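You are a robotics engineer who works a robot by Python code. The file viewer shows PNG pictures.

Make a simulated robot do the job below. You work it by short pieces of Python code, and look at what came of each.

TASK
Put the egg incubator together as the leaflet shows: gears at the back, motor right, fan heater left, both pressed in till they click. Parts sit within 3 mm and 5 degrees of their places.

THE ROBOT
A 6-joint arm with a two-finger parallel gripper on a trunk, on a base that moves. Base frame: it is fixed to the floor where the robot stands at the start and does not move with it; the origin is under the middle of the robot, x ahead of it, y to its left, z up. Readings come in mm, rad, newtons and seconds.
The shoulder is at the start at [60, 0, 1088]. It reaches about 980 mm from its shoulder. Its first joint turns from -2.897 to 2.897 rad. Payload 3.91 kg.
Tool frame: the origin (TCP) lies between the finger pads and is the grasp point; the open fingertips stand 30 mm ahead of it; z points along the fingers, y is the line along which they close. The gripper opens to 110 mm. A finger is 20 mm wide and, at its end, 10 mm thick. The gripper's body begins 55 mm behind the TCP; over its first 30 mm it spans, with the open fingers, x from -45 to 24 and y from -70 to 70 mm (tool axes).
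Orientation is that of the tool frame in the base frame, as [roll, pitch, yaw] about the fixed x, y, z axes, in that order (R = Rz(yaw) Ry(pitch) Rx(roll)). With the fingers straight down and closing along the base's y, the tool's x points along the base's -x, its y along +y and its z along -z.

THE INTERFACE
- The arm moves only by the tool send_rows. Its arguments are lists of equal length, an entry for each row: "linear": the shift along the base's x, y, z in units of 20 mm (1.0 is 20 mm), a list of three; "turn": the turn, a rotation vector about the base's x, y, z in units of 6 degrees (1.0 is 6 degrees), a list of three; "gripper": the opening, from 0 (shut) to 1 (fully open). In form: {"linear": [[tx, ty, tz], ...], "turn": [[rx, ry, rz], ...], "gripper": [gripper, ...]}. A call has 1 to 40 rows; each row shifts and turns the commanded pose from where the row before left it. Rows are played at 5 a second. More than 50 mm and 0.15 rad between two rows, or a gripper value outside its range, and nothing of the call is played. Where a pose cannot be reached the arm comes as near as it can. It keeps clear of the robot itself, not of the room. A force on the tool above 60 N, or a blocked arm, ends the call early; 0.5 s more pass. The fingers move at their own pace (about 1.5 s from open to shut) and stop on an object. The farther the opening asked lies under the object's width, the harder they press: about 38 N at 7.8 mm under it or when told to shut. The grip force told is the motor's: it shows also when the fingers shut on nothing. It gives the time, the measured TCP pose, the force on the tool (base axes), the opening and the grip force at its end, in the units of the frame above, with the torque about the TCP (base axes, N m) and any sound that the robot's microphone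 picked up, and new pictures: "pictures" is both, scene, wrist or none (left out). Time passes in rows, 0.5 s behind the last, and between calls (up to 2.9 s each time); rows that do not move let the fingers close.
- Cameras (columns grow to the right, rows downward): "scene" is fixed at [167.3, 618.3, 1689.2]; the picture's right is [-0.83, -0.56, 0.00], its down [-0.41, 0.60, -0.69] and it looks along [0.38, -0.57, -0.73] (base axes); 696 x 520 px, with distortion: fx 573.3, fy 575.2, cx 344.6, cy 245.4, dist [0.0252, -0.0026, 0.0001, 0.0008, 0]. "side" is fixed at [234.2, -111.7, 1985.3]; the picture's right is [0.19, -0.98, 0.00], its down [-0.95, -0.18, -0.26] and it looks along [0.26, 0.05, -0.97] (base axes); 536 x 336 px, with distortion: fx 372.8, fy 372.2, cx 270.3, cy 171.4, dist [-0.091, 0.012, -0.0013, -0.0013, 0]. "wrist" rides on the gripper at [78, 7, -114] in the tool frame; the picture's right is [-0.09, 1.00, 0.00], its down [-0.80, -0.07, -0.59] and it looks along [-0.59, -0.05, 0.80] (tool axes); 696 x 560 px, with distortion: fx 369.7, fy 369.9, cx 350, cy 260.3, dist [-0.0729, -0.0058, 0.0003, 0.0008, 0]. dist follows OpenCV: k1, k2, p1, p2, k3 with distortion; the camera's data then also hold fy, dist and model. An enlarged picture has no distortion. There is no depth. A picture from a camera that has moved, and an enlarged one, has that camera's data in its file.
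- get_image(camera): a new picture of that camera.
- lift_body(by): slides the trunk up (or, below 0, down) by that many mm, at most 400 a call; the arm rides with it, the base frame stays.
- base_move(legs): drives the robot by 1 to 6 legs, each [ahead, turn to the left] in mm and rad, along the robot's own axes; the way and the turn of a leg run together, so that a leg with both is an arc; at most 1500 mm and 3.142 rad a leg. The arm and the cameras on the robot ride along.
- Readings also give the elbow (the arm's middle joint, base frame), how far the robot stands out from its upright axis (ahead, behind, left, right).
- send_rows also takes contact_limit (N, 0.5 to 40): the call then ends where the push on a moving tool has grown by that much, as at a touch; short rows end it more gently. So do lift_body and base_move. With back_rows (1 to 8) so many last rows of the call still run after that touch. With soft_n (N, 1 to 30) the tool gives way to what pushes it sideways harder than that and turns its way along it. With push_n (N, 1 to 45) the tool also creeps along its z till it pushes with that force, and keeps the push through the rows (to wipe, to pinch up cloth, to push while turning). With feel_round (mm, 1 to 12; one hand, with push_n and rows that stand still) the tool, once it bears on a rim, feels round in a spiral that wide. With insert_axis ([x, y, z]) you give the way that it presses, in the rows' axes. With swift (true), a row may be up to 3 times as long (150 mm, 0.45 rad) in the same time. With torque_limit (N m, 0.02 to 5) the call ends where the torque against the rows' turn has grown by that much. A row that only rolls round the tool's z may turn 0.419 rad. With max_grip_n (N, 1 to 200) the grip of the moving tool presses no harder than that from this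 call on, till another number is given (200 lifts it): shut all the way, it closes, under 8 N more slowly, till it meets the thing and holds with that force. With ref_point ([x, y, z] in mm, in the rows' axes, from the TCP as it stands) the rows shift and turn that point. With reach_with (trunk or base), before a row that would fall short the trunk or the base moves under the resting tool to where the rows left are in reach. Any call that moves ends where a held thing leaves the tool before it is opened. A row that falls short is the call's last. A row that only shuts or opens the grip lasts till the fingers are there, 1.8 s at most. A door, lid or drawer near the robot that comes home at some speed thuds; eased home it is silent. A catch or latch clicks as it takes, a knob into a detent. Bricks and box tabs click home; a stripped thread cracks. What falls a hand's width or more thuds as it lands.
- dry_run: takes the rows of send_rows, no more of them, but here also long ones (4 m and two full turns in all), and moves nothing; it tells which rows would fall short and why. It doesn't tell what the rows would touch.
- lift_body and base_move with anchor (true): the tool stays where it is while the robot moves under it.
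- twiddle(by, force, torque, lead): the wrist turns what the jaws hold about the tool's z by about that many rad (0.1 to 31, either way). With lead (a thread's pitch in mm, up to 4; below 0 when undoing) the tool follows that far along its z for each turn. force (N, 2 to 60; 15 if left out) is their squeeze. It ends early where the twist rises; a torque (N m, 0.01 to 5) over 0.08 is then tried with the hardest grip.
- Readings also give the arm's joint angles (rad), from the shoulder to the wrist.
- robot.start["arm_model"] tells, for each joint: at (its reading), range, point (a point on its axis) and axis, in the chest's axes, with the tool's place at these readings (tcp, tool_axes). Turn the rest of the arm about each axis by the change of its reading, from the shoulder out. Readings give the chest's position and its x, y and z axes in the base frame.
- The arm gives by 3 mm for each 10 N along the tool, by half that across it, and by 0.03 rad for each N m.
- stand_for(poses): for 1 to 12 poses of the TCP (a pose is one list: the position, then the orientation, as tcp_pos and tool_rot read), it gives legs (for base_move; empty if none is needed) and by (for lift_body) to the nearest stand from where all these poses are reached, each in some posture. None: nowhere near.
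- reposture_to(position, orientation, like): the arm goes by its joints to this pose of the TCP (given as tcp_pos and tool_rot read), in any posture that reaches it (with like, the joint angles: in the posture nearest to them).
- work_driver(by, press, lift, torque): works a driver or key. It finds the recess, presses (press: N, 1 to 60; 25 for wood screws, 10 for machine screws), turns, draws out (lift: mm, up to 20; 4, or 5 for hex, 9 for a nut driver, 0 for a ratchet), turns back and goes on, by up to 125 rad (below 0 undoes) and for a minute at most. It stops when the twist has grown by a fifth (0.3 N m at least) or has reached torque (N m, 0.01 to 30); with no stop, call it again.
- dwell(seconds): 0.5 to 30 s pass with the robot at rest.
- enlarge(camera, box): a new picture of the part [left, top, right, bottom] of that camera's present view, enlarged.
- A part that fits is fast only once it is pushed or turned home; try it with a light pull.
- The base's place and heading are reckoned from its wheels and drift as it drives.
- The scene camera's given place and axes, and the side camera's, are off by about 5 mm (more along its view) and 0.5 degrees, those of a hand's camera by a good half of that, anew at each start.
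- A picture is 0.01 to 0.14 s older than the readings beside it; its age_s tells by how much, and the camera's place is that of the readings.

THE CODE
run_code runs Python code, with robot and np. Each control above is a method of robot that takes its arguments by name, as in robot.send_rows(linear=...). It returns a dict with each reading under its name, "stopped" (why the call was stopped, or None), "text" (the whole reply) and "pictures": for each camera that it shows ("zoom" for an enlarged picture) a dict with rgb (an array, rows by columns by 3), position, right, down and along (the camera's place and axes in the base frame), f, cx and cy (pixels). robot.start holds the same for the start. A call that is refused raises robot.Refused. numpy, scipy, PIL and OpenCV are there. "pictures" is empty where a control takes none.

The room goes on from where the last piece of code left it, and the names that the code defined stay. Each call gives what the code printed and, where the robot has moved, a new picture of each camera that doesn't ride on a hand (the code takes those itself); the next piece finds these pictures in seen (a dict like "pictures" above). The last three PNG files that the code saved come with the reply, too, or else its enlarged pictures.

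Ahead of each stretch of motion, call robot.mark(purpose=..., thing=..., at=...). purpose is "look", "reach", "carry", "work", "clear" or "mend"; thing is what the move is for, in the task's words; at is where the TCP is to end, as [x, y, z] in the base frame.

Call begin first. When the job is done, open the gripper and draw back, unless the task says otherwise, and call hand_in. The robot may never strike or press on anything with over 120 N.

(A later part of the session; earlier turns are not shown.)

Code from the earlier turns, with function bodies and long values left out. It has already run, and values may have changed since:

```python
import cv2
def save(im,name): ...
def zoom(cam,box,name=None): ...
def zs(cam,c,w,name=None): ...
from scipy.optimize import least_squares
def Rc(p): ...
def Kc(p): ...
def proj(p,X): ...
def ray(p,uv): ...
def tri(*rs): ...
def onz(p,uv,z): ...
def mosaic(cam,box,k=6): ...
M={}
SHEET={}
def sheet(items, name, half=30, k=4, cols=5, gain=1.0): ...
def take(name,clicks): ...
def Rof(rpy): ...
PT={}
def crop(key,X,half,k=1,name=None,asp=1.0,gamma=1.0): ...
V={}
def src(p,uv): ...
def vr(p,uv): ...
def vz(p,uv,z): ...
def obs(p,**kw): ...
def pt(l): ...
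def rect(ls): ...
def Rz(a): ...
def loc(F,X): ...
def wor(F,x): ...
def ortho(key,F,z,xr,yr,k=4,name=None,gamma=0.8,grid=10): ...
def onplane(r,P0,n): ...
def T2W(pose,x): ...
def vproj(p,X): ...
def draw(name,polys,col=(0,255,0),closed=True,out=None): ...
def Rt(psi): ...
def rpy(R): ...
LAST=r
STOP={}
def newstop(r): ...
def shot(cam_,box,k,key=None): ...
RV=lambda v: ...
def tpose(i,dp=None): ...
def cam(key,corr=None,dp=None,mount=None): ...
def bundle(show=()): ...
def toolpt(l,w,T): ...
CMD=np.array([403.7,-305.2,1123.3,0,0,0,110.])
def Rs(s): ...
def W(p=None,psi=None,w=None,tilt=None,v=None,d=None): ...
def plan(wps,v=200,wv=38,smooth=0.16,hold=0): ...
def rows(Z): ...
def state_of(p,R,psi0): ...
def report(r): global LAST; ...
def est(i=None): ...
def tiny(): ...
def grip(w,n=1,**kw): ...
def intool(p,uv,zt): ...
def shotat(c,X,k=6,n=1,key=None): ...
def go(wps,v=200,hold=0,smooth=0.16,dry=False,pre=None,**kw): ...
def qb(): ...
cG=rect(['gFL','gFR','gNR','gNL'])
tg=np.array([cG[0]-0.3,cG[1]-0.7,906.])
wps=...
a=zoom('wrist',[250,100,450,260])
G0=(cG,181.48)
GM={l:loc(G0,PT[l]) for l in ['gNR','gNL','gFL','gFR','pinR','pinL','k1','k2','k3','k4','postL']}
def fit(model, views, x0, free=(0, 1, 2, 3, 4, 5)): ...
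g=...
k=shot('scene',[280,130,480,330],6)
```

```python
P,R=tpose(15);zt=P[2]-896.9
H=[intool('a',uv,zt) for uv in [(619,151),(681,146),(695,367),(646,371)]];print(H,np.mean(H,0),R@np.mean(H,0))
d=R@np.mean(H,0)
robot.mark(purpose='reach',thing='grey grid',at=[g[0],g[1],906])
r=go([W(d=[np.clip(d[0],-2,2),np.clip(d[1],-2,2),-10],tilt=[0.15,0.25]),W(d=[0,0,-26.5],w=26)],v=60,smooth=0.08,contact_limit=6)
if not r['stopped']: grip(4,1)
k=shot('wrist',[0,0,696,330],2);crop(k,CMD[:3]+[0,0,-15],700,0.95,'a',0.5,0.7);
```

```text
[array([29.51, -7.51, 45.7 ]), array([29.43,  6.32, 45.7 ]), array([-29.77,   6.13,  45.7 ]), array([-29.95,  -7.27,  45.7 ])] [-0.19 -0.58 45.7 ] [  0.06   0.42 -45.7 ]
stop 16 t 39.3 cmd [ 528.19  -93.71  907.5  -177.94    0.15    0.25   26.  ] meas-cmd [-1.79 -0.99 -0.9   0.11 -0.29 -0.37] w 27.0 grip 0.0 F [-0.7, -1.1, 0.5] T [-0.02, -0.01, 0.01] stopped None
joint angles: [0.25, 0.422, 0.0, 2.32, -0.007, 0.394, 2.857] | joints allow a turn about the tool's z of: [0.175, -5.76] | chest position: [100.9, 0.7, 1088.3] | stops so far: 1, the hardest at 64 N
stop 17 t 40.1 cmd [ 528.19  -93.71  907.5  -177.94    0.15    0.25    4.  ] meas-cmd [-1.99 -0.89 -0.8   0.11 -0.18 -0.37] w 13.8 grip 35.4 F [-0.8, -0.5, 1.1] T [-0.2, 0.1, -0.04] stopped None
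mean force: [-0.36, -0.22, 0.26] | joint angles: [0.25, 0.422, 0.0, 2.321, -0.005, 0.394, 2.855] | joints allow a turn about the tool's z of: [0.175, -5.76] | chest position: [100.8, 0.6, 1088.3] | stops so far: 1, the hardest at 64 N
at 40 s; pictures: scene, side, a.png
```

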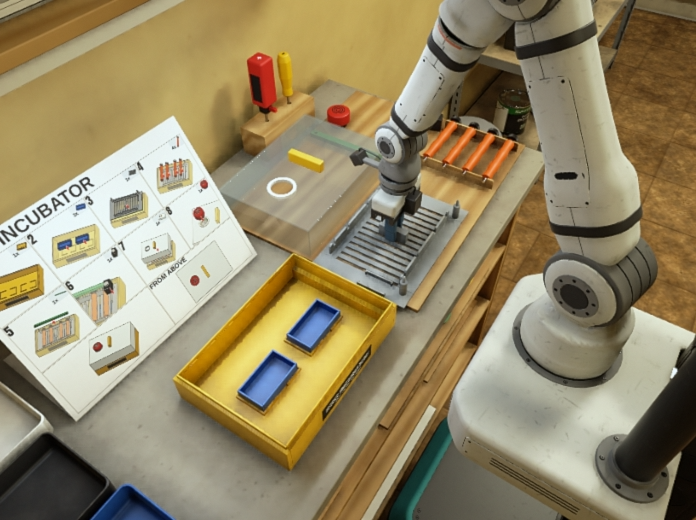

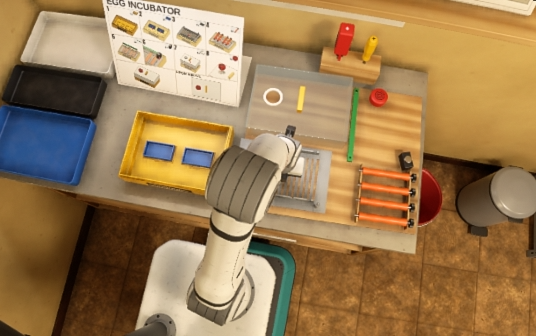

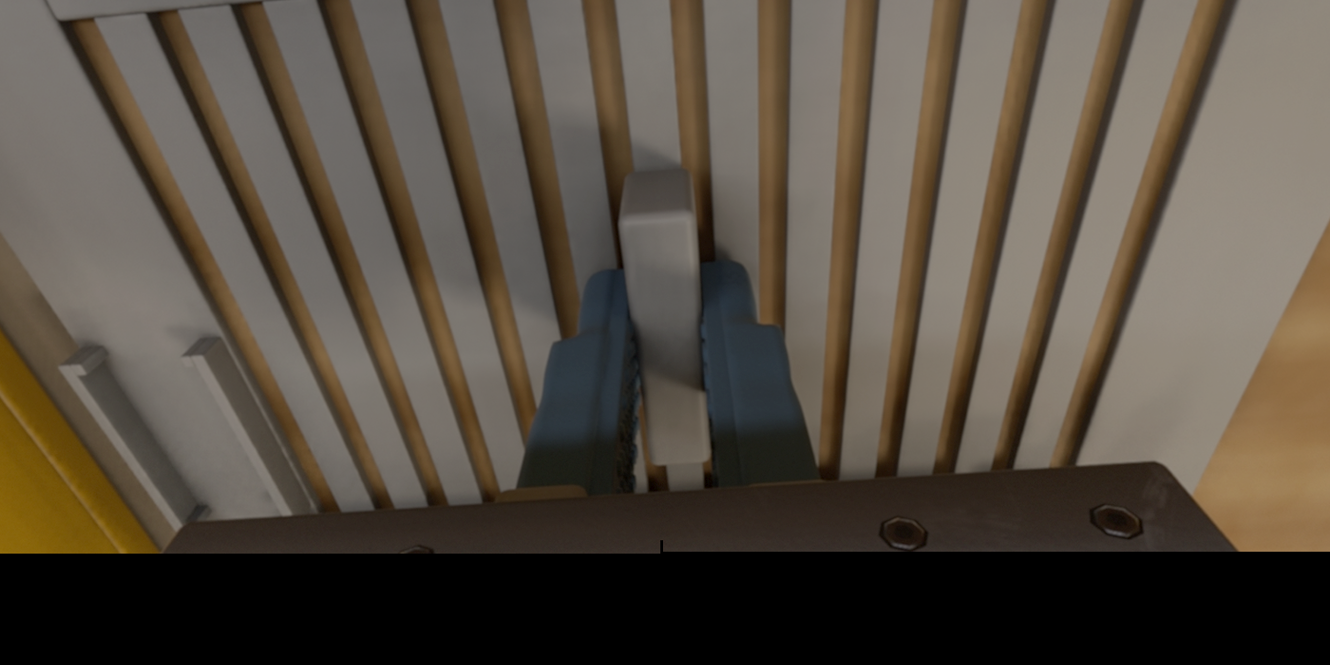

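```python
fL=rect(['f1','f3','f4','f2']);fR=rect(['f5','f7','f8','f6']);BC=(fL+fR)/2;BY=np.degrees(np.arctan2(*(fL-fR)[[1,0]]))-90;print(BC,BY);rect(['L1','L2','L3','L4'])
robot.mark(purpose='carry',thing='grey grid',at=[BC[0],BC[1],933])
tg=np.array([BC[0]+0.5,BC[1]+0.3,975])
wps=[W(d=[0,0,85],v=100),W([525,-70,1010],psi=-168),W([528,222,1005],psi=-4,tilt=[0.1,0.15]),W([tg[0],tg[1],992],psi=0.5,v=80),W(tg,v=60)]
go(wps,dry=True);go(wps,hold=2)
k=shot('scene',[165,225,410,470],6);crop(k,[530,233,930],700,1,'a',0.95,0.8)
k=shot('side',[110,100,245,205],6);crop(k,[530,233,930],400,1.7,'b',0.8,0.8);
```

```text
['f1', 'f3', 'f4', 'f2'] c [528.75 295.14 877.01] len 96.62 56.89 ang -89.47 -179.3 z [876.93 877.12 877.07 876.94]
['f5', 'f7', 'f8', 'f6'] c [529.85 171.21 877.09] len 96.54 56.95 ang -89.49 -179.36 z [876.89 877.36 877.11 877.01]
[529.3  233.18 877.05] 0.5099242640496442
['L1', 'L2', 'L3', 'L4'] c [529.36 232.79 924.92] len 297.04 207.86 ang -89.5 -179.35 z [924.7  925.15 923.93 925.89]
33 every row is in reach
stop 18 t 47.2 cmd [529.8  233.48 975.     0.5    0.1    0.15   4.  ] meas-cmd [-3.1   1.42 -1.4  -0.01  0.33  0.14] w 13.7 grip 35.5 F [-0.2, 0.4, -3.6] T [-0.04, 0.02, -0.03] stopped None
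mean force: [-0.63, 0.39, -2.51] | joint angles: [-0.569, 0.365, 0.0, 2.117, 0.017, 0.661, 0.546] | joints allow a turn about the tool's z of: [2.443, -3.491] | chest position: [101.0, 0.7, 1088.3] | stops so far: 1, the hardest at 64 N
at 47 s; pictures: scene, side, a.png, b.png
```

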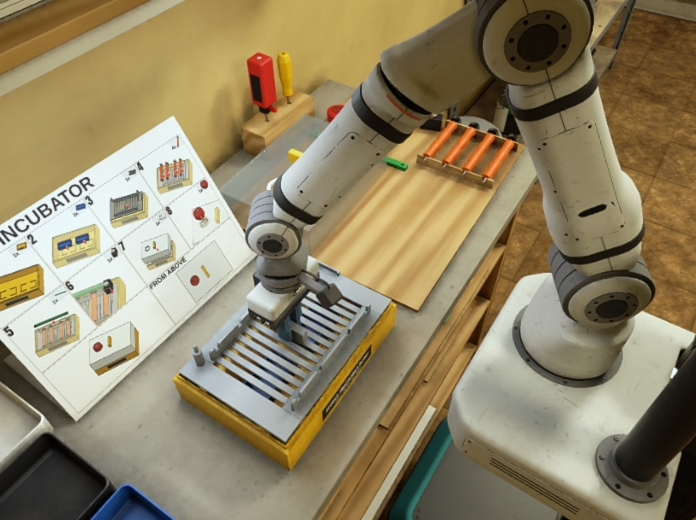

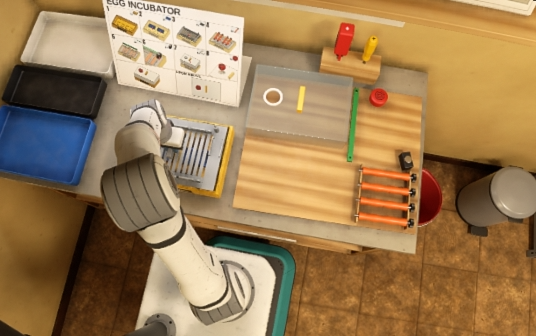

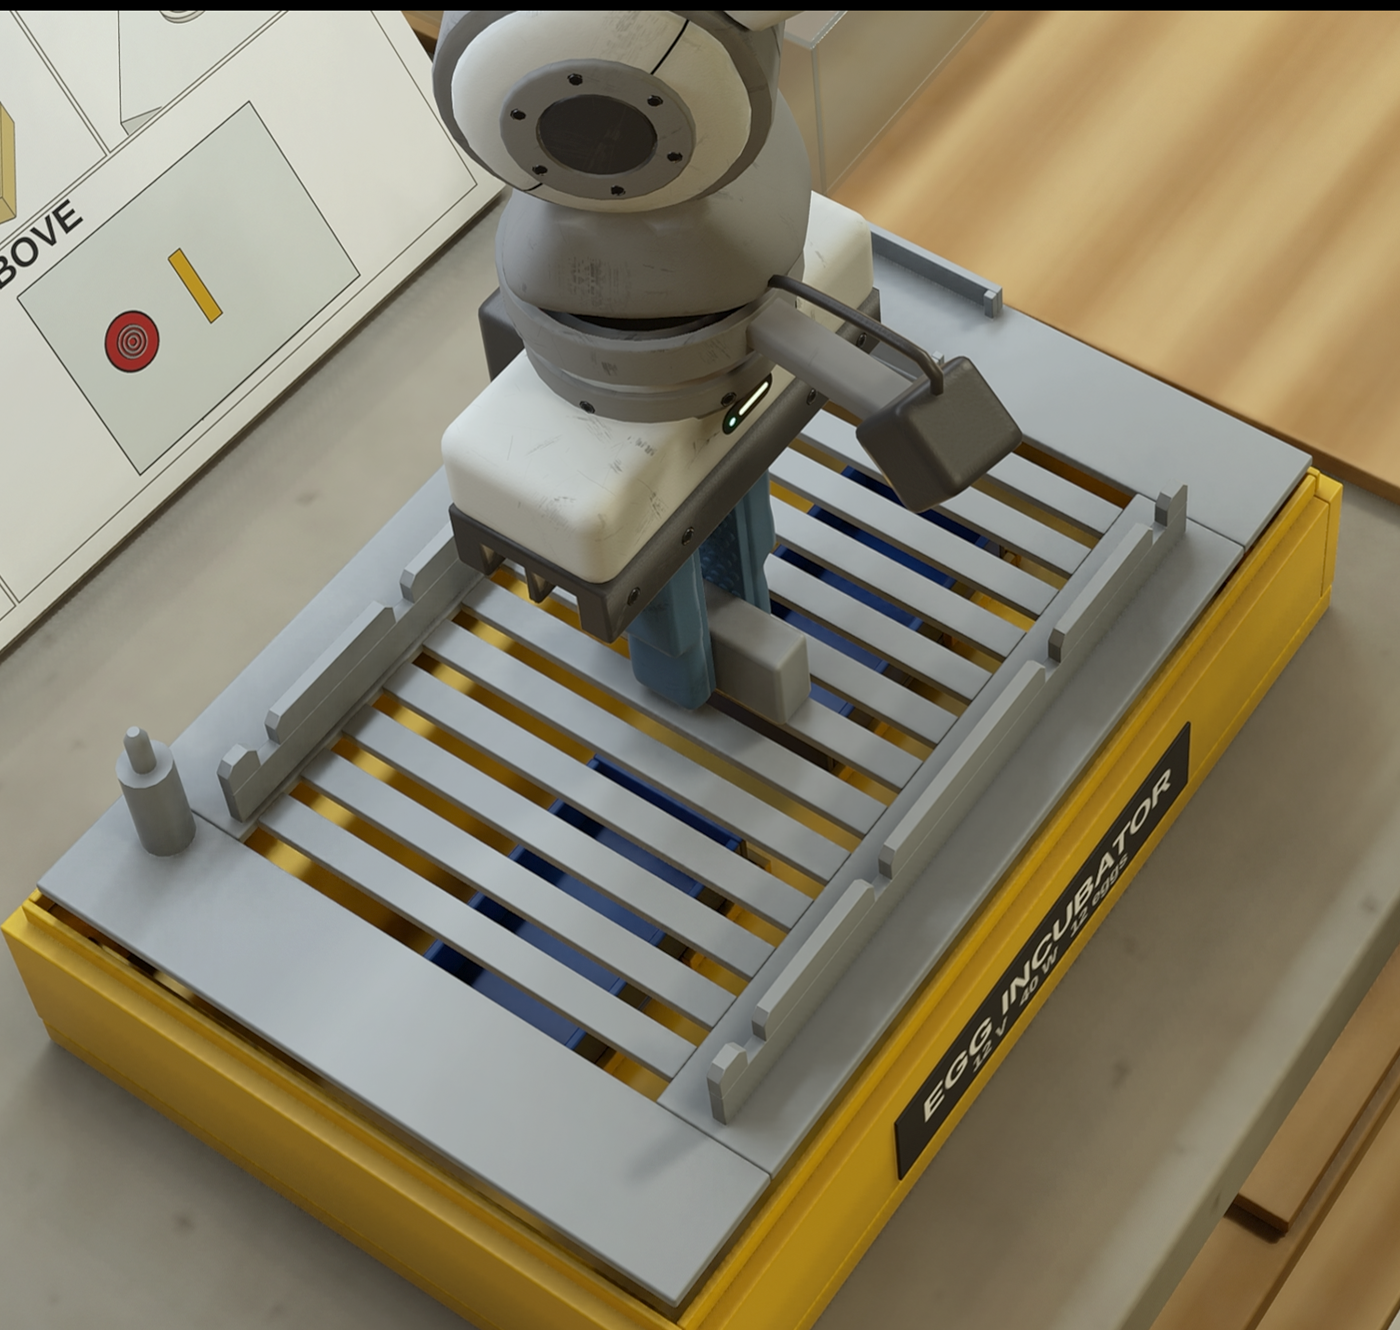

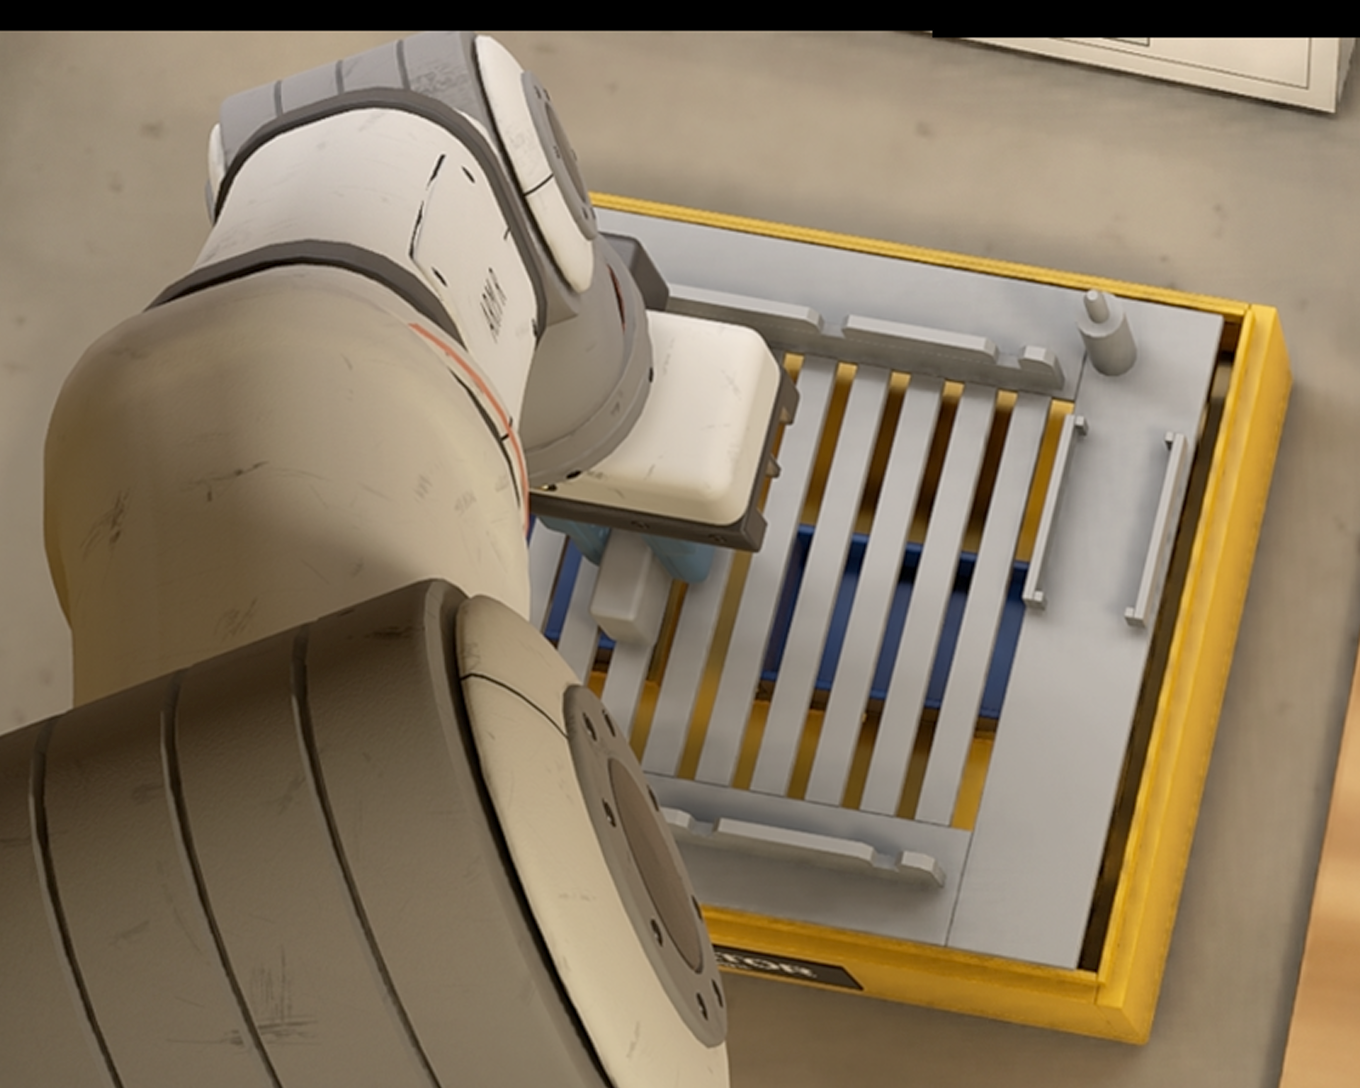

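```python
g=fit(GM,[('a',dict(gNR=(35,883),gFR=(679,1301),gFL=(1313,458),pinR=(135,732),k1=(1002,289))),('b',dict(gNL=(1223,314),gFL=(1078,965),pinL=(1093,295),k1=(1143,622),k2=(1024,602),k3=(1068,415),k4=(1185,434)))],[528,233,938,0.5,0,0])
def Xof(x,m): return RV([x[4],x[5],0])@Rz(x[3])@np.array(m)+x[:3]
its=[(l,'sc18',proj(cam('sc18'),Xof(g,GM[l]))[0]) for l in ['gNR','gFR','gFL','pinR']]+[(l,'si18',proj(cam('si18'),Xof(g,GM[l]))[0]) for l in ['gNL','gFL','pinL']]+[(l,k,proj(cam(k),PT[l])[0]) for l,k in [('L2','si18'),('L3','si18'),('L4','sc18')]]
sheet(its,'c')
```

```text
fit [524.92 235.46 939.33   0.62   0.71  -0.11] res [ 1.6  0.8 -0.5  0.  -1.6  0.5  1.2 -1.2 -0.3 -1.3 -0.8  0.9 -0.9  2.5  0.1  0.4  0.8 -2.   0.1 -2.  -1.1 -0.2  0.   0.2]
at 47 s; pictures: c.png
```

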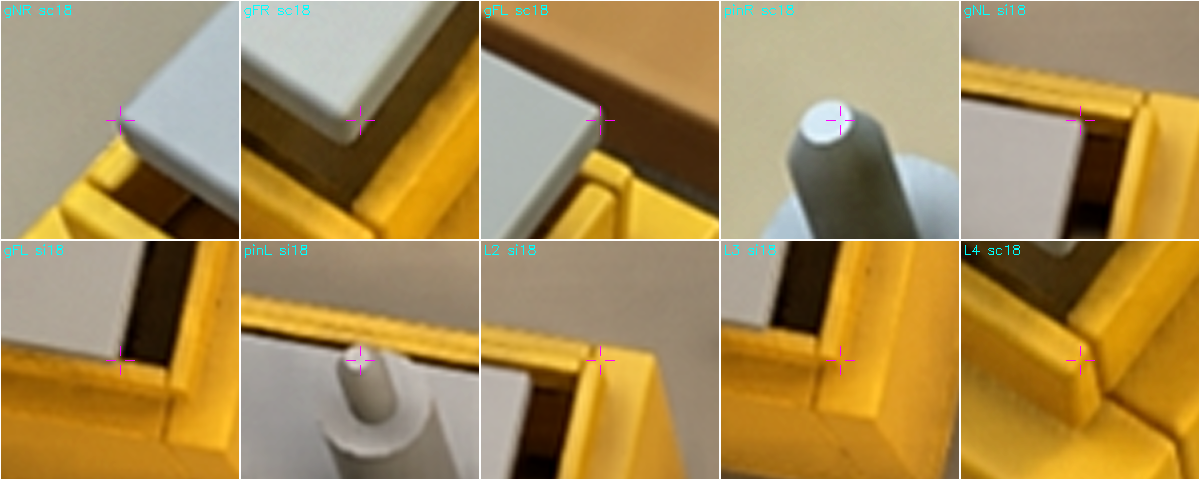

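```python
def sheetviews(name,clicks):
    D={}
    for (lab,key,uv,x,y,k),c in zip(SHEET[name],clicks):
        if c is not None: D.setdefault(key,{})[lab]=uv+(np.array(c,float)-[x,y])/k
    return [(dict(src=k,cam=M[k]['cam'],A=np.array([[1.,0,0],[0,1,0]])),d) for k,d in D.items()]
g=fit(GM,sheetviews('c',[(116,118),(347,120),(603,110),(826,122),(1082,120),(117,356),(356,359)]),g)
def correct(g,goal):
    # new command that takes a held part from pose g to pose goal
    dR=RV([goal[4],goal[5],0])@Rz(goal[3])@(RV([g[4],g[5],0])@Rz(g[3])).T
    P=tpose(len(STOP)-1)[0];Pn=np.array(goal[:3])+dR@(P-g[:3])
    s=state_of(CMD[:3]+Pn-P,dR@Rs(CMD),CMD[3]);print('corr',s-CMD[:6]);return W(s[:3],psi=s[3],tilt=s[4:6])
r=go([correct(g,[529.3,233.1,931.5,0.52,0,0])],v=20,smooth=0.1,hold=1,contact_limit=4)
g=np.array([529.3,233.1,931.5,0.52,0,0])
def patches(model,g,spec,name='c',**kw):
    its=[];i=len(STOP)-1
    for c,ls in spec:
        for l in ls:
            X=Xof(g,model[l]);k=shotat(c,X,key='%s%d_%s'%(c[:2],i,l));its.append((l,k,proj(cam(k),X)[0]))
    sheet(its,name,**kw)
patches(GM,g,[('scene',['gNR','gFR','gFL','pinR']),('side',['gNL','gFL','pinL'])],cols=4)
```

```text
fit [525.15 235.58 939.82   0.44   0.36   0.1 ] res [ 0.2  0.3 -0.3  0.  -0.5 -0.1  1.2 -0.3 -0.4 -0.3 -0.7  0.5  0.5 -0.6]
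corr [ 4.09 -2.27 -8.32  0.08 -0.36 -0.1 ]
stop 19 t 48.6 cmd [533.89 231.21 966.68   0.58  -0.26   0.05   4.  ] meas-cmd [-3.29  0.69 -0.98 -0.09  0.69  0.24] w 13.7 grip 36.0 F [0.5, -0.2, -2.0] T [0.0, 0.03, 0.0] stopped None
joint angles: [-0.559, 0.386, 0.0, 2.117, 0.017, 0.642, 0.536] | joints allow a turn about the tool's z of: [2.443, -3.491] | chest position: [101.0, 0.7, 1088.3] | stops so far: 1, the hardest at 64 N
at 49 s; pictures: scene, side, c.png
```

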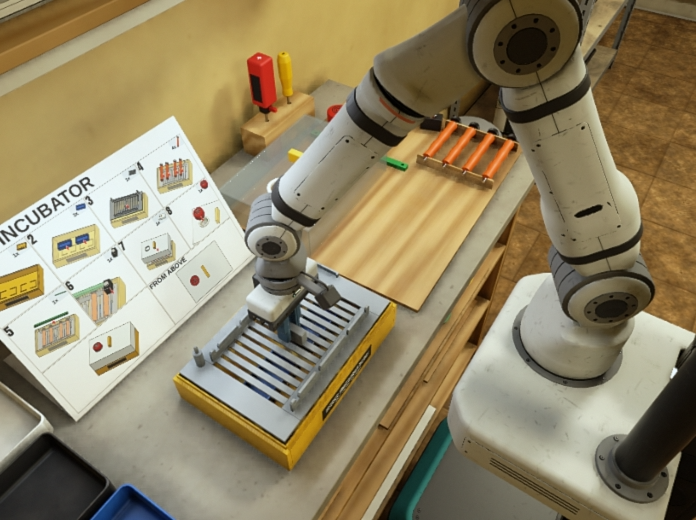

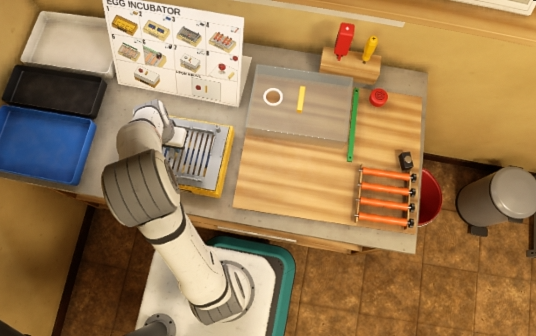

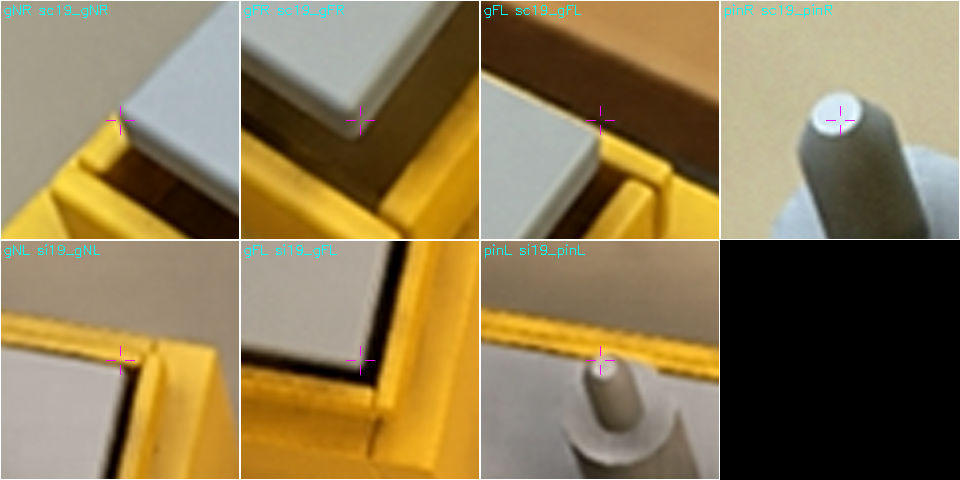

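```python
g=fit(GM,sheetviews('c',[(120,110),(357,112),(602,139),(836,114),(126,367),(365,366),(602,366)]),g)
BF=(np.array([529.3,233.15,0]),0.52)
for l in ['gNR','gNL','gFL','gFR']: print(l,loc(BF,Xof(g,np.r_[np.sign(GM[l][:2])*[100,145],-3])))
for l in ['L1','L2','L3','L4','O1','O3','O4']: print(l,loc(BF,PT[l]))
tiny()
```

```text
fit [529.38 232.93 930.68   0.44   0.44   0.03] res [-0.2  0.5 -0.2  0.6 -0.4 -0.4  2.  -0.9 -0.5  0.  -0.7 -0.4  1.3  0.2]
gNR [100.28 144.67 928.77]
gNL [  99.88 -145.32  926.51]
gFL [-100.12 -145.05  926.6 ]
gFR [-99.72 144.94 928.85]
L1 [104.27 148.26 924.7 ]
L2 [ 103.71 -148.49  925.15]
L3 [-103.71 -149.25  923.93]
L4 [-104.03  148.07  925.89]
O1 [108.69 153.72 917.02]
O3 [-109.   -153.56  917.02]
O4 [-109.03  153.56  917.19]
at 49 s; pictures: n.png
```

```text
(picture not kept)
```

```python
r=go([W(d=[0,0.15,-6],v=15),W(d=[0,0,-24],v=25),W(d=[0,0,-7],v=9)],smooth=0.08,contact_limit=6)
g2=g.copy();g2[2]+=CMD[2]-965.9;g2[4]=0
patches(GM,g2,[('scene',['pinR','k1']),('side',['gNL','pinL','k2','k3'])],cols=6,half=25)
```

```text
stop 20 t 50.4 cmd [533.89 231.36 952.31   0.58  -0.26   0.05   4.  ] meas-cmd [-2.19  0.94 -0.01 -0.14  0.58 -0.05] w 13.7 grip 35.6 F [-0.7, -0.3, -3.2] T [-0.01, 0.06, -0.02] stopped stopped in row 7: the force on the tool changed by as much as was asked; the commanded pose now lies on the row's line, as far along as the tool got
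joint angles: [-0.559, 0.408, 0.0, 2.124, 0.01, 0.607, 0.541] | joints allow a turn about the tool's z of: [2.443, -3.491] | chest position: [100.8, 0.8, 1088.2] | stops so far: 1, the hardest at 64 N | stopped in row 7: the force on the tool changed by as much as was asked; the commanded pose now lies on the row's line, as far along as the tool got
at 50 s; pictures: scene, side, c.png
```

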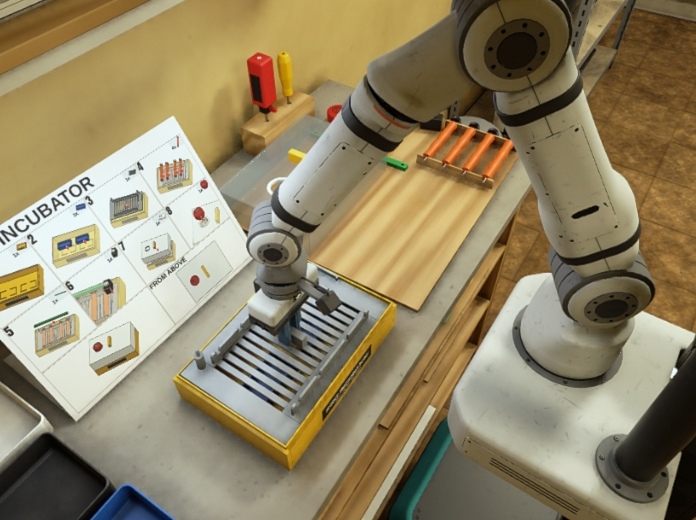

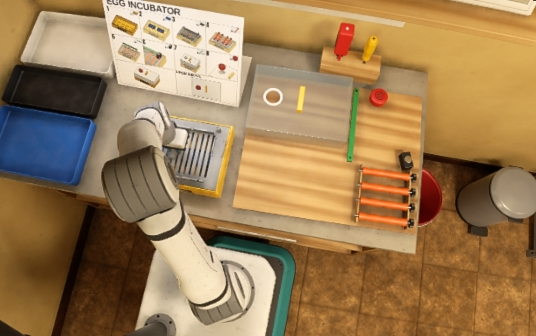

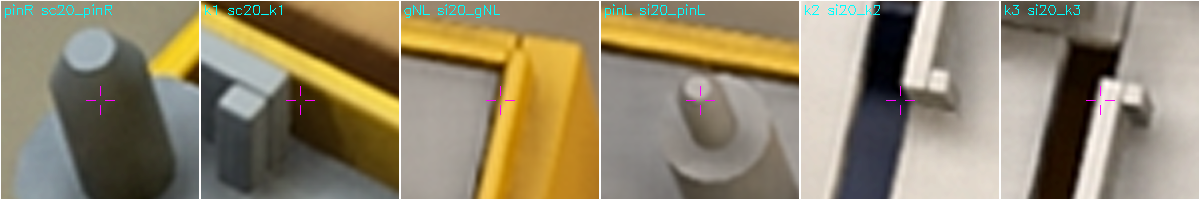

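```python
vs=sheetviews('c',[(89,50),(290,74),None,(694,88),(902,86),(1101,79)])
g=fit(GM,vs,np.r_[g2[:4],0.35,0],free=(0,1,2,3,4))
for l in ['gNR','gNL','gFL','gFR']: print(l,loc(BF,Xof(g,np.r_[np.sign(GM[l][:2])*[100,145],-3])))
k=shot('scene',[165,225,410,470],6);crop(k,[530,233,910],700,0.9,'a',0.95,0.8);draw('a',[[PT[l]] for l in ['L1','L3','L4','O1','O3','O4']])
```

```text
fit [529.82 232.78 920.9    0.72   0.7    0.  ] res [-0.   0.1 -0.3 -0.2  1.9 -0.6 -0.3  0.3 -0.6  1.7]
gNR [100.02 144.99 919.69]
gNL [ 101.01 -144.99  916.14]
gFL [ -98.99 -145.67  916.11]
gFR [-99.98 144.3  919.66]
at 50 s; pictures: a.png
```

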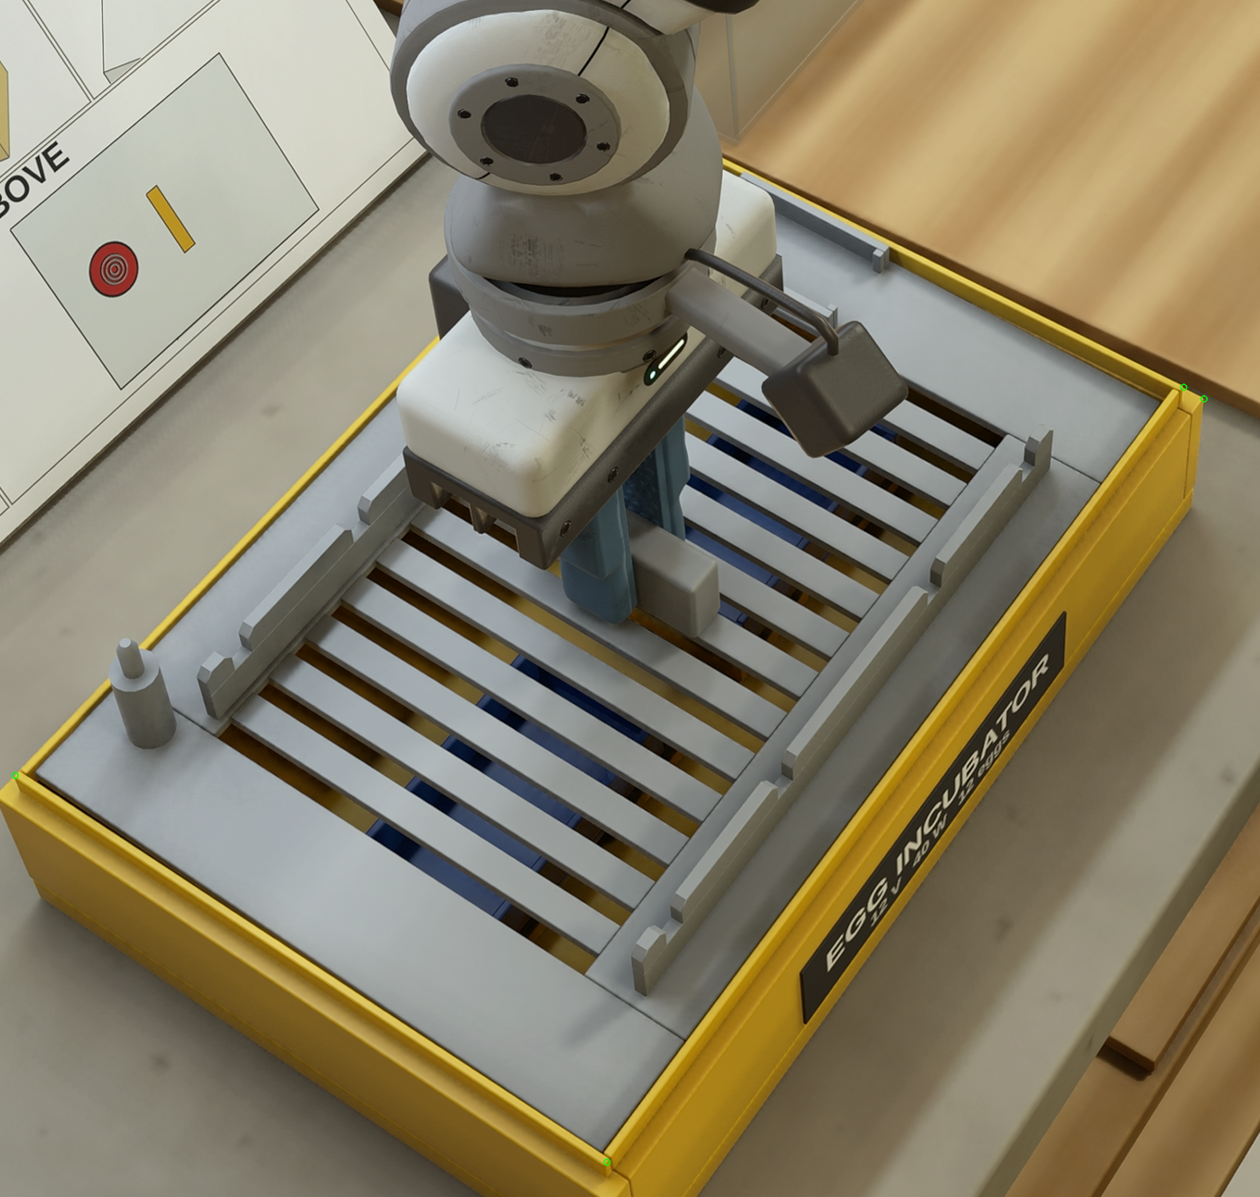

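```python
k=shot('wrist',[0,0,696,330],2)
a=M['w17']['rgb'];b=M[k]['rgb'];print(a.shape,b.shape,M[k]['position'],STOP[20]['p'])
ga=cv2.cvtColor(a,cv2.COLOR_RGB2GRAY);gb=cv2.cvtColor(b,cv2.COLOR_RGB2GRAY)
e=cv2.Canny(cv2.GaussianBlur(ga,(0,0),1),10,30)
o=(255*(b/255.)**0.7).astype(np.uint8);o[e>0]=[0,255,0];save(o[:620,100:1400],'b.png')
GM.update(r1=np.array([-84,-32.5,22.8]),r2=np.array([-84,32.5,22.8]),r3=np.array([-80,32.5,22.8]),r4=np.array([-80,-32.5,22.8]))
g=fit(GM,vs+[('a',dict(gNR=(36,777),pinR=(124,643),r3=(787,751),r2=(803,760),r4=(913,587),r1=(928,594)))],g)
for l in ['gNR','gNL','gFL','gFR']: print(l,loc(BF,Xof(g,np.r_[np.sign(GM[l][:2])*[100,145],-3])))
```

```text
(797, 1678, 3) (797, 1678, 3) [ 451.8  238.  1066.9] [531.7 232.3 952.3]
fit [530.1  232.77 919.86   0.72   0.39  -1.96] res [ 2.4  0.9 -0.4  0.2  0.1 -0.1 -0.3  0.5 -1.1  0.7 -1.2 -3.   2.9  0.5 -0.1  1.3 -4.6 -0.8  1.8 -0.4 -1.9 -0.9]
gNR [100.32 144.97 921.22]
gNL [ 101.36 -145.02  919.36]
gFL [ -98.52 -145.7   912.51]
gFR [-99.56 144.3  914.37]
at 50 s; pictures: b.png
```

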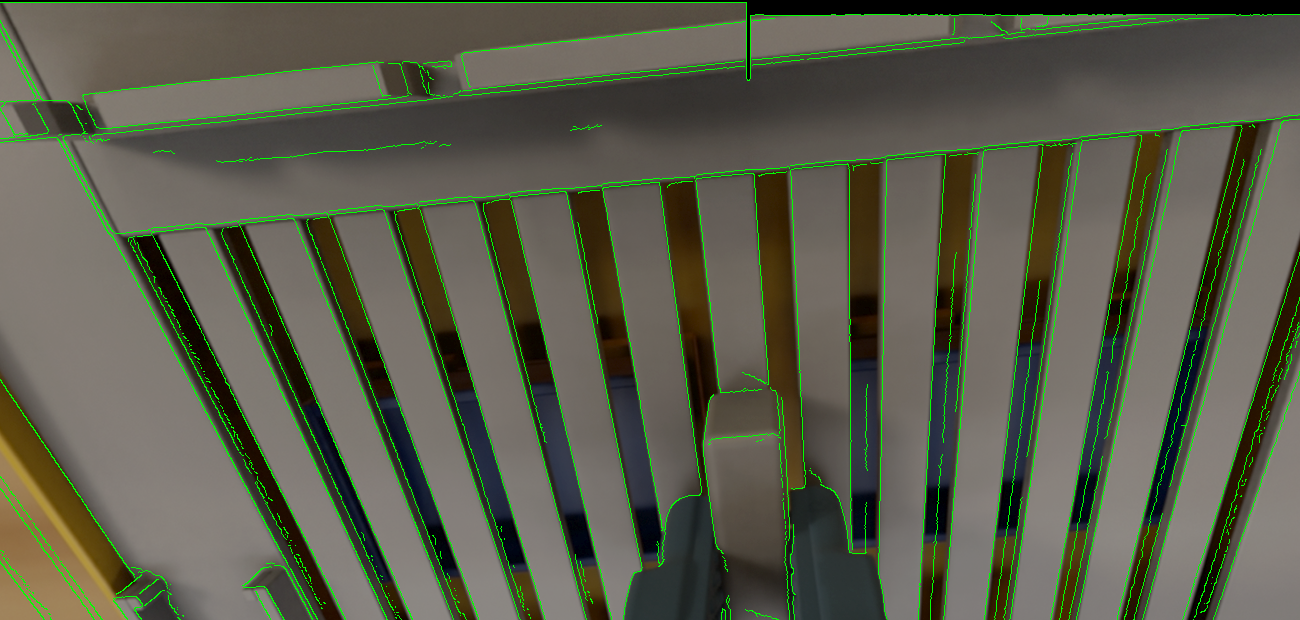

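```python
r=go([W(d=[0.2,0.3,-5],tilt=[-0.26,1.75],psi=0.45,v=10),W(d=[0,0,-12],v=20),W(d=[0,0,-7],v=8)],smooth=0.08,contact_limit=6)
g2=np.array([529.3,233.15,897.5,0.52,0,0])
patches(GM,g2,[('scene',['pinR','r2','r1']),('side',['pinL','k2','k3'])],cols=6,half=25)
```

```text
stop 21 t 51.6 cmd [533.89 231.36 952.31   0.58  -0.26   0.05   4.  ] meas-cmd [-1.39  1.94  0.99 -0.15  0.46  0.75] w 13.7 grip 35.2 F [-1.5, 0.6, -2.3] T [-0.01, 0.01, 0.04] stopped stopped in row 3: the force on the tool changed by as much as was asked; the commanded pose now lies on the row's line, as far along as the tool got
joint angles: [-0.559, 0.415, 0.0, 2.114, 0.017, 0.623, 0.534] | joints allow a turn about the tool's z of: [2.443, -3.491] | chest position: [100.8, 0.7, 1088.3] | stops so far: 1, the hardest at 64 N | stopped in row 3: the force on the tool changed by as much as was asked; the commanded pose now lies on the row's line, as far along as the tool got
at 52 s; pictures: scene, side, c.png
```

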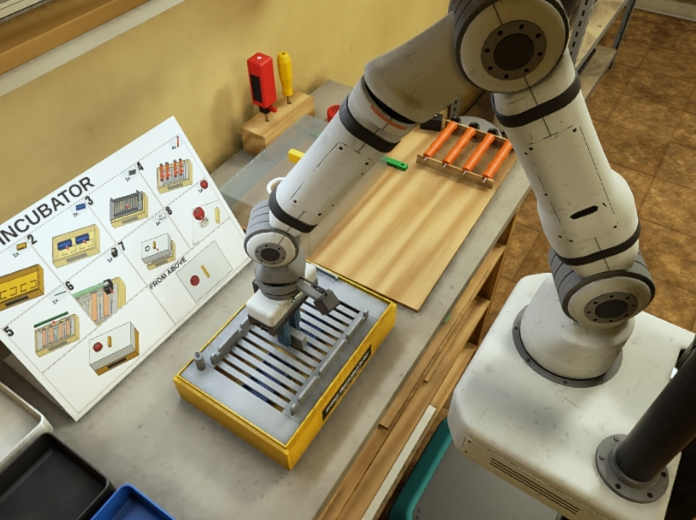

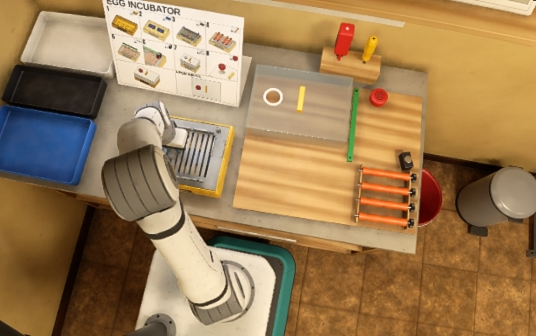

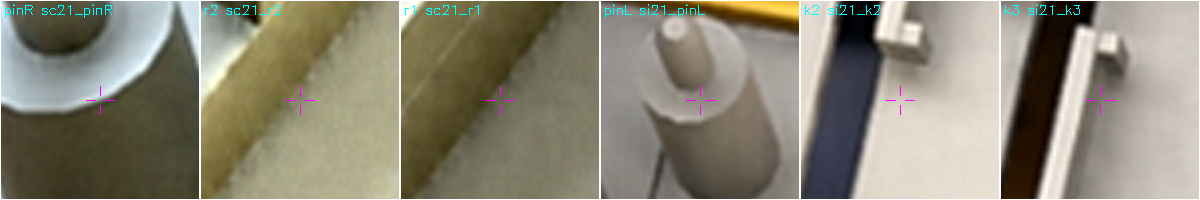

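```python
CMD[:]=[534.0,231.5,952.6,0.52,-0.26,0.85,4]
g[5]=-1.2
patches(GM,g,[('scene',['gNR','pinR','r2','r1','k1']),('side',['pinL','k2','k3','k1','k4'])],cols=5,half=25)
patches({l:PT[l] for l in PT},np.zeros(6),[('scene',['L1','L3','L4']),('side',['L2','O3'])],name='b',cols=5,half=25)
```

```text
at 52 s; pictures: c.png, b.png
```

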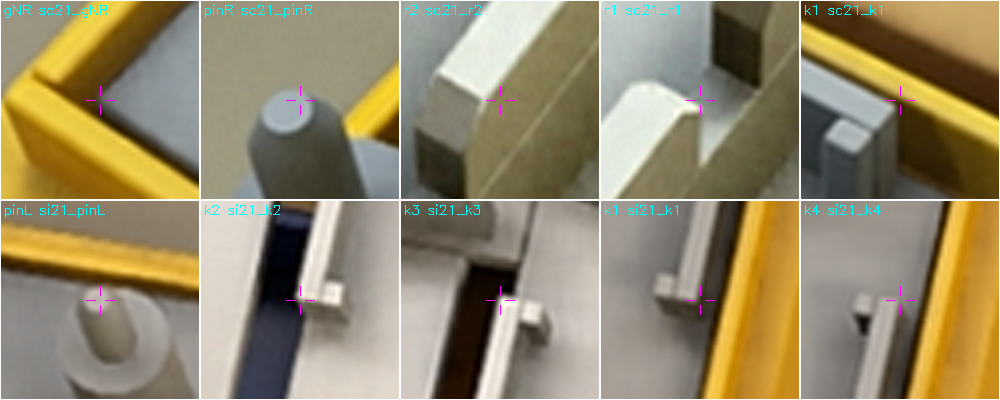

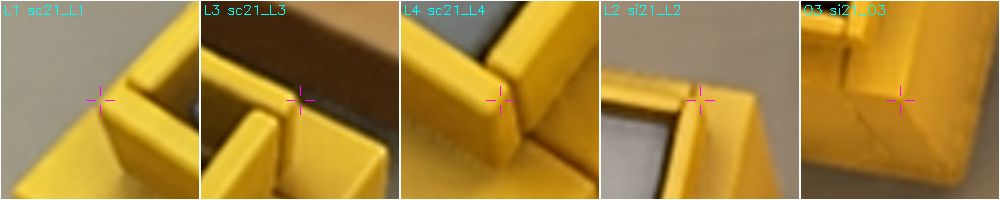

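```python
g=fit(GM,sheetviews('c',[(98,106),(288,111),(481,97),None,(896,105),(95,300),(297,300),(499,294),(698,300),(901,298)]),g)
for l in ['gNR','gNL','gFL','gFR']: print(l,loc(BF,Xof(g,np.r_[np.sign(GM[l][:2])*[100,145],-3])))
r=go([W(d=[-1.5,0,-0.5],v=6),W(d=[0,0,-16],v=16),W(d=[0,0,-8],v=8)],smooth=0.08,contact_limit=8)
patches(GM,g2,[('scene',['pinR','r2','r1']),('side',['pinL','k2','k3'])],cols=6,half=25)
```

```text
fit [530.58 233.1  919.35   0.54   0.19  -0.6 ] res [-0.6  0.9 -0.3 -0.7  0.5  0.6  0.  -0.6  1.4 -0.4  0.2 -0.5  0.2  1.5 -0.1 -0.3 -0.4  0.7]
gNR [101.26 144.97 917.87]
gNL [ 101.35 -145.02  916.94]
gFL [ -98.64 -145.09  914.83]
gFR [-98.73 144.91 915.76]
stop 22 t 54.6 cmd [532.5  231.5  932.1    0.52  -0.26   0.85   4.  ] meas-cmd [-2.8   0.9  -0.   -0.09  0.34  0.7 ] w 13.7 grip 35.8 F [-0.4, -0.5, -2.0] T [-0.15, 0.06, 0.0] stopped stopped in row 13: the force on the tool changed by as much as was asked; the commanded pose now lies on the row's line, as far along as the tool got
joint angles: [-0.557, 0.457, 0.0, 2.121, 0.03, 0.588, 0.522] | joints allow a turn about the tool's z of: [2.443, -3.491] | chest position: [101.0, 0.8, 1088.3] | stops so far: 1, the hardest at 64 N | stopped in row 13: the force on the tool changed by as much as was asked; the commanded pose now lies on the row's line, as far along as the tool got
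at 55 s; pictures: scene, side, c.png
```

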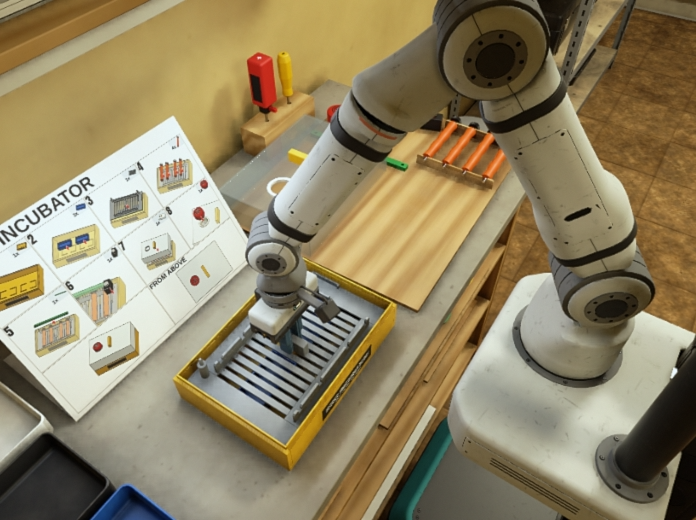

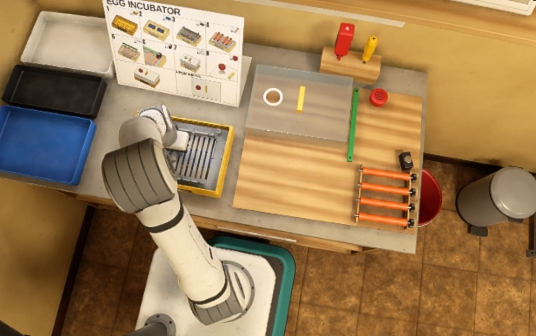

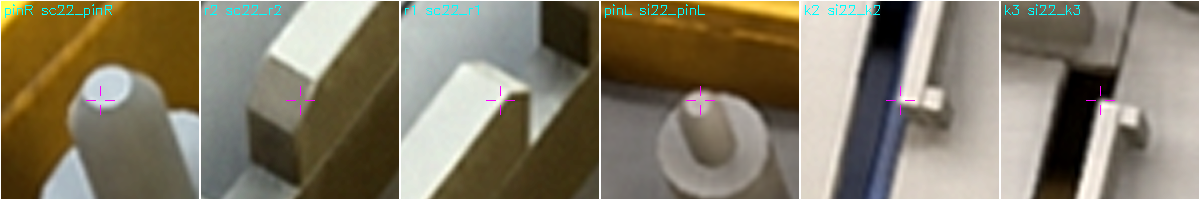

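```python
CMD[4]=-0.1;CMD[5]=1.45;CMD[0]-=1.5;CMD[2]-=0.3
SS=np.array([PT['s%d'%i] for i in (1,2,3,4)]);u=SS[3]-SS[0];RY=np.degrees(np.arctan2(u[1],u[0]))-90;ru=Rz(RY)[:,0];print(SS,RY)
RG=SS+83.3*ru
tg=np.r_[RG[3,:2]-[0.5,1.2],941]
robot.mark(purpose='clear',thing='grey grid',at=[530,232,1000])
grip(28)
robot.mark(purpose='reach',thing='first roller',at=[tg[0],tg[1],909])
go([W(d=[0,0,50],v=130),W([533,195,1010],psi=-4,tilt=[0,0]),W([tg[0]-3,tg[1]+35,1000],psi=RY,w=34,v=230),W([tg[0],tg[1],970]),W(tg,v=80)])
k=shot('wrist',[60,0,640,330],2);crop(k,CMD[:3]+[0,10,-50],600,1,'a',0.55,0.7)
patches(GM,g2,[('scene',['pinR','pinL','r2','k1','k2','k4']),('side',['pinR','pinL','r2','k1','k2','k3'])],cols=6,half=25)
```

```text
[[ 441.79 -328.47  886.11]
 [ 488.82 -326.76  886.15]
 [ 535.74 -325.06  886.17]
 [ 582.65 -323.4   886.16]] -87.94063341436141
stop 23 t 55.1 cmd [531.   231.5  931.8    0.52  -0.1    1.45  28.  ] meas-cmd [-1.4   0.7   0.1  -0.09  0.35 -0.07] w 28.5 grip 0.0 F [0.5, 0.6, -0.9] T [0.01, 0.01, -0.02] stopped None
mean force: [-0.15, -0.23, -1.01] | joint angles: [-0.557, 0.456, 0.0, 2.126, 0.03, 0.578, 0.522] | joints allow a turn about the tool's z of: [2.443, -3.491] | chest position: [100.7, 0.6, 1088.4] | stops so far: 1, the hardest at 64 N
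stop 24 t 59.7 cmd [ 585.14 -407.85  941.    -87.94    0.      0.     34.  ] meas-cmd [-1.04  0.85 -1.1   0.19 -0.21 -0.39] w 34.6 grip 0.1 F [-0.4, 0.0, 0.6] T [-0.03, -0.02, 0.01] stopped None
joint angles: [0.768, 0.705, 0.0, 1.609, 0.003, 0.82, 0.757] | joints allow a turn about the tool's z of: [2.094, -3.665] | chest position: [100.9, 0.5, 1088.3] | stops so far: 1, the hardest at 64 N
at 60 s; pictures: scene, side, a.png, c.png
```

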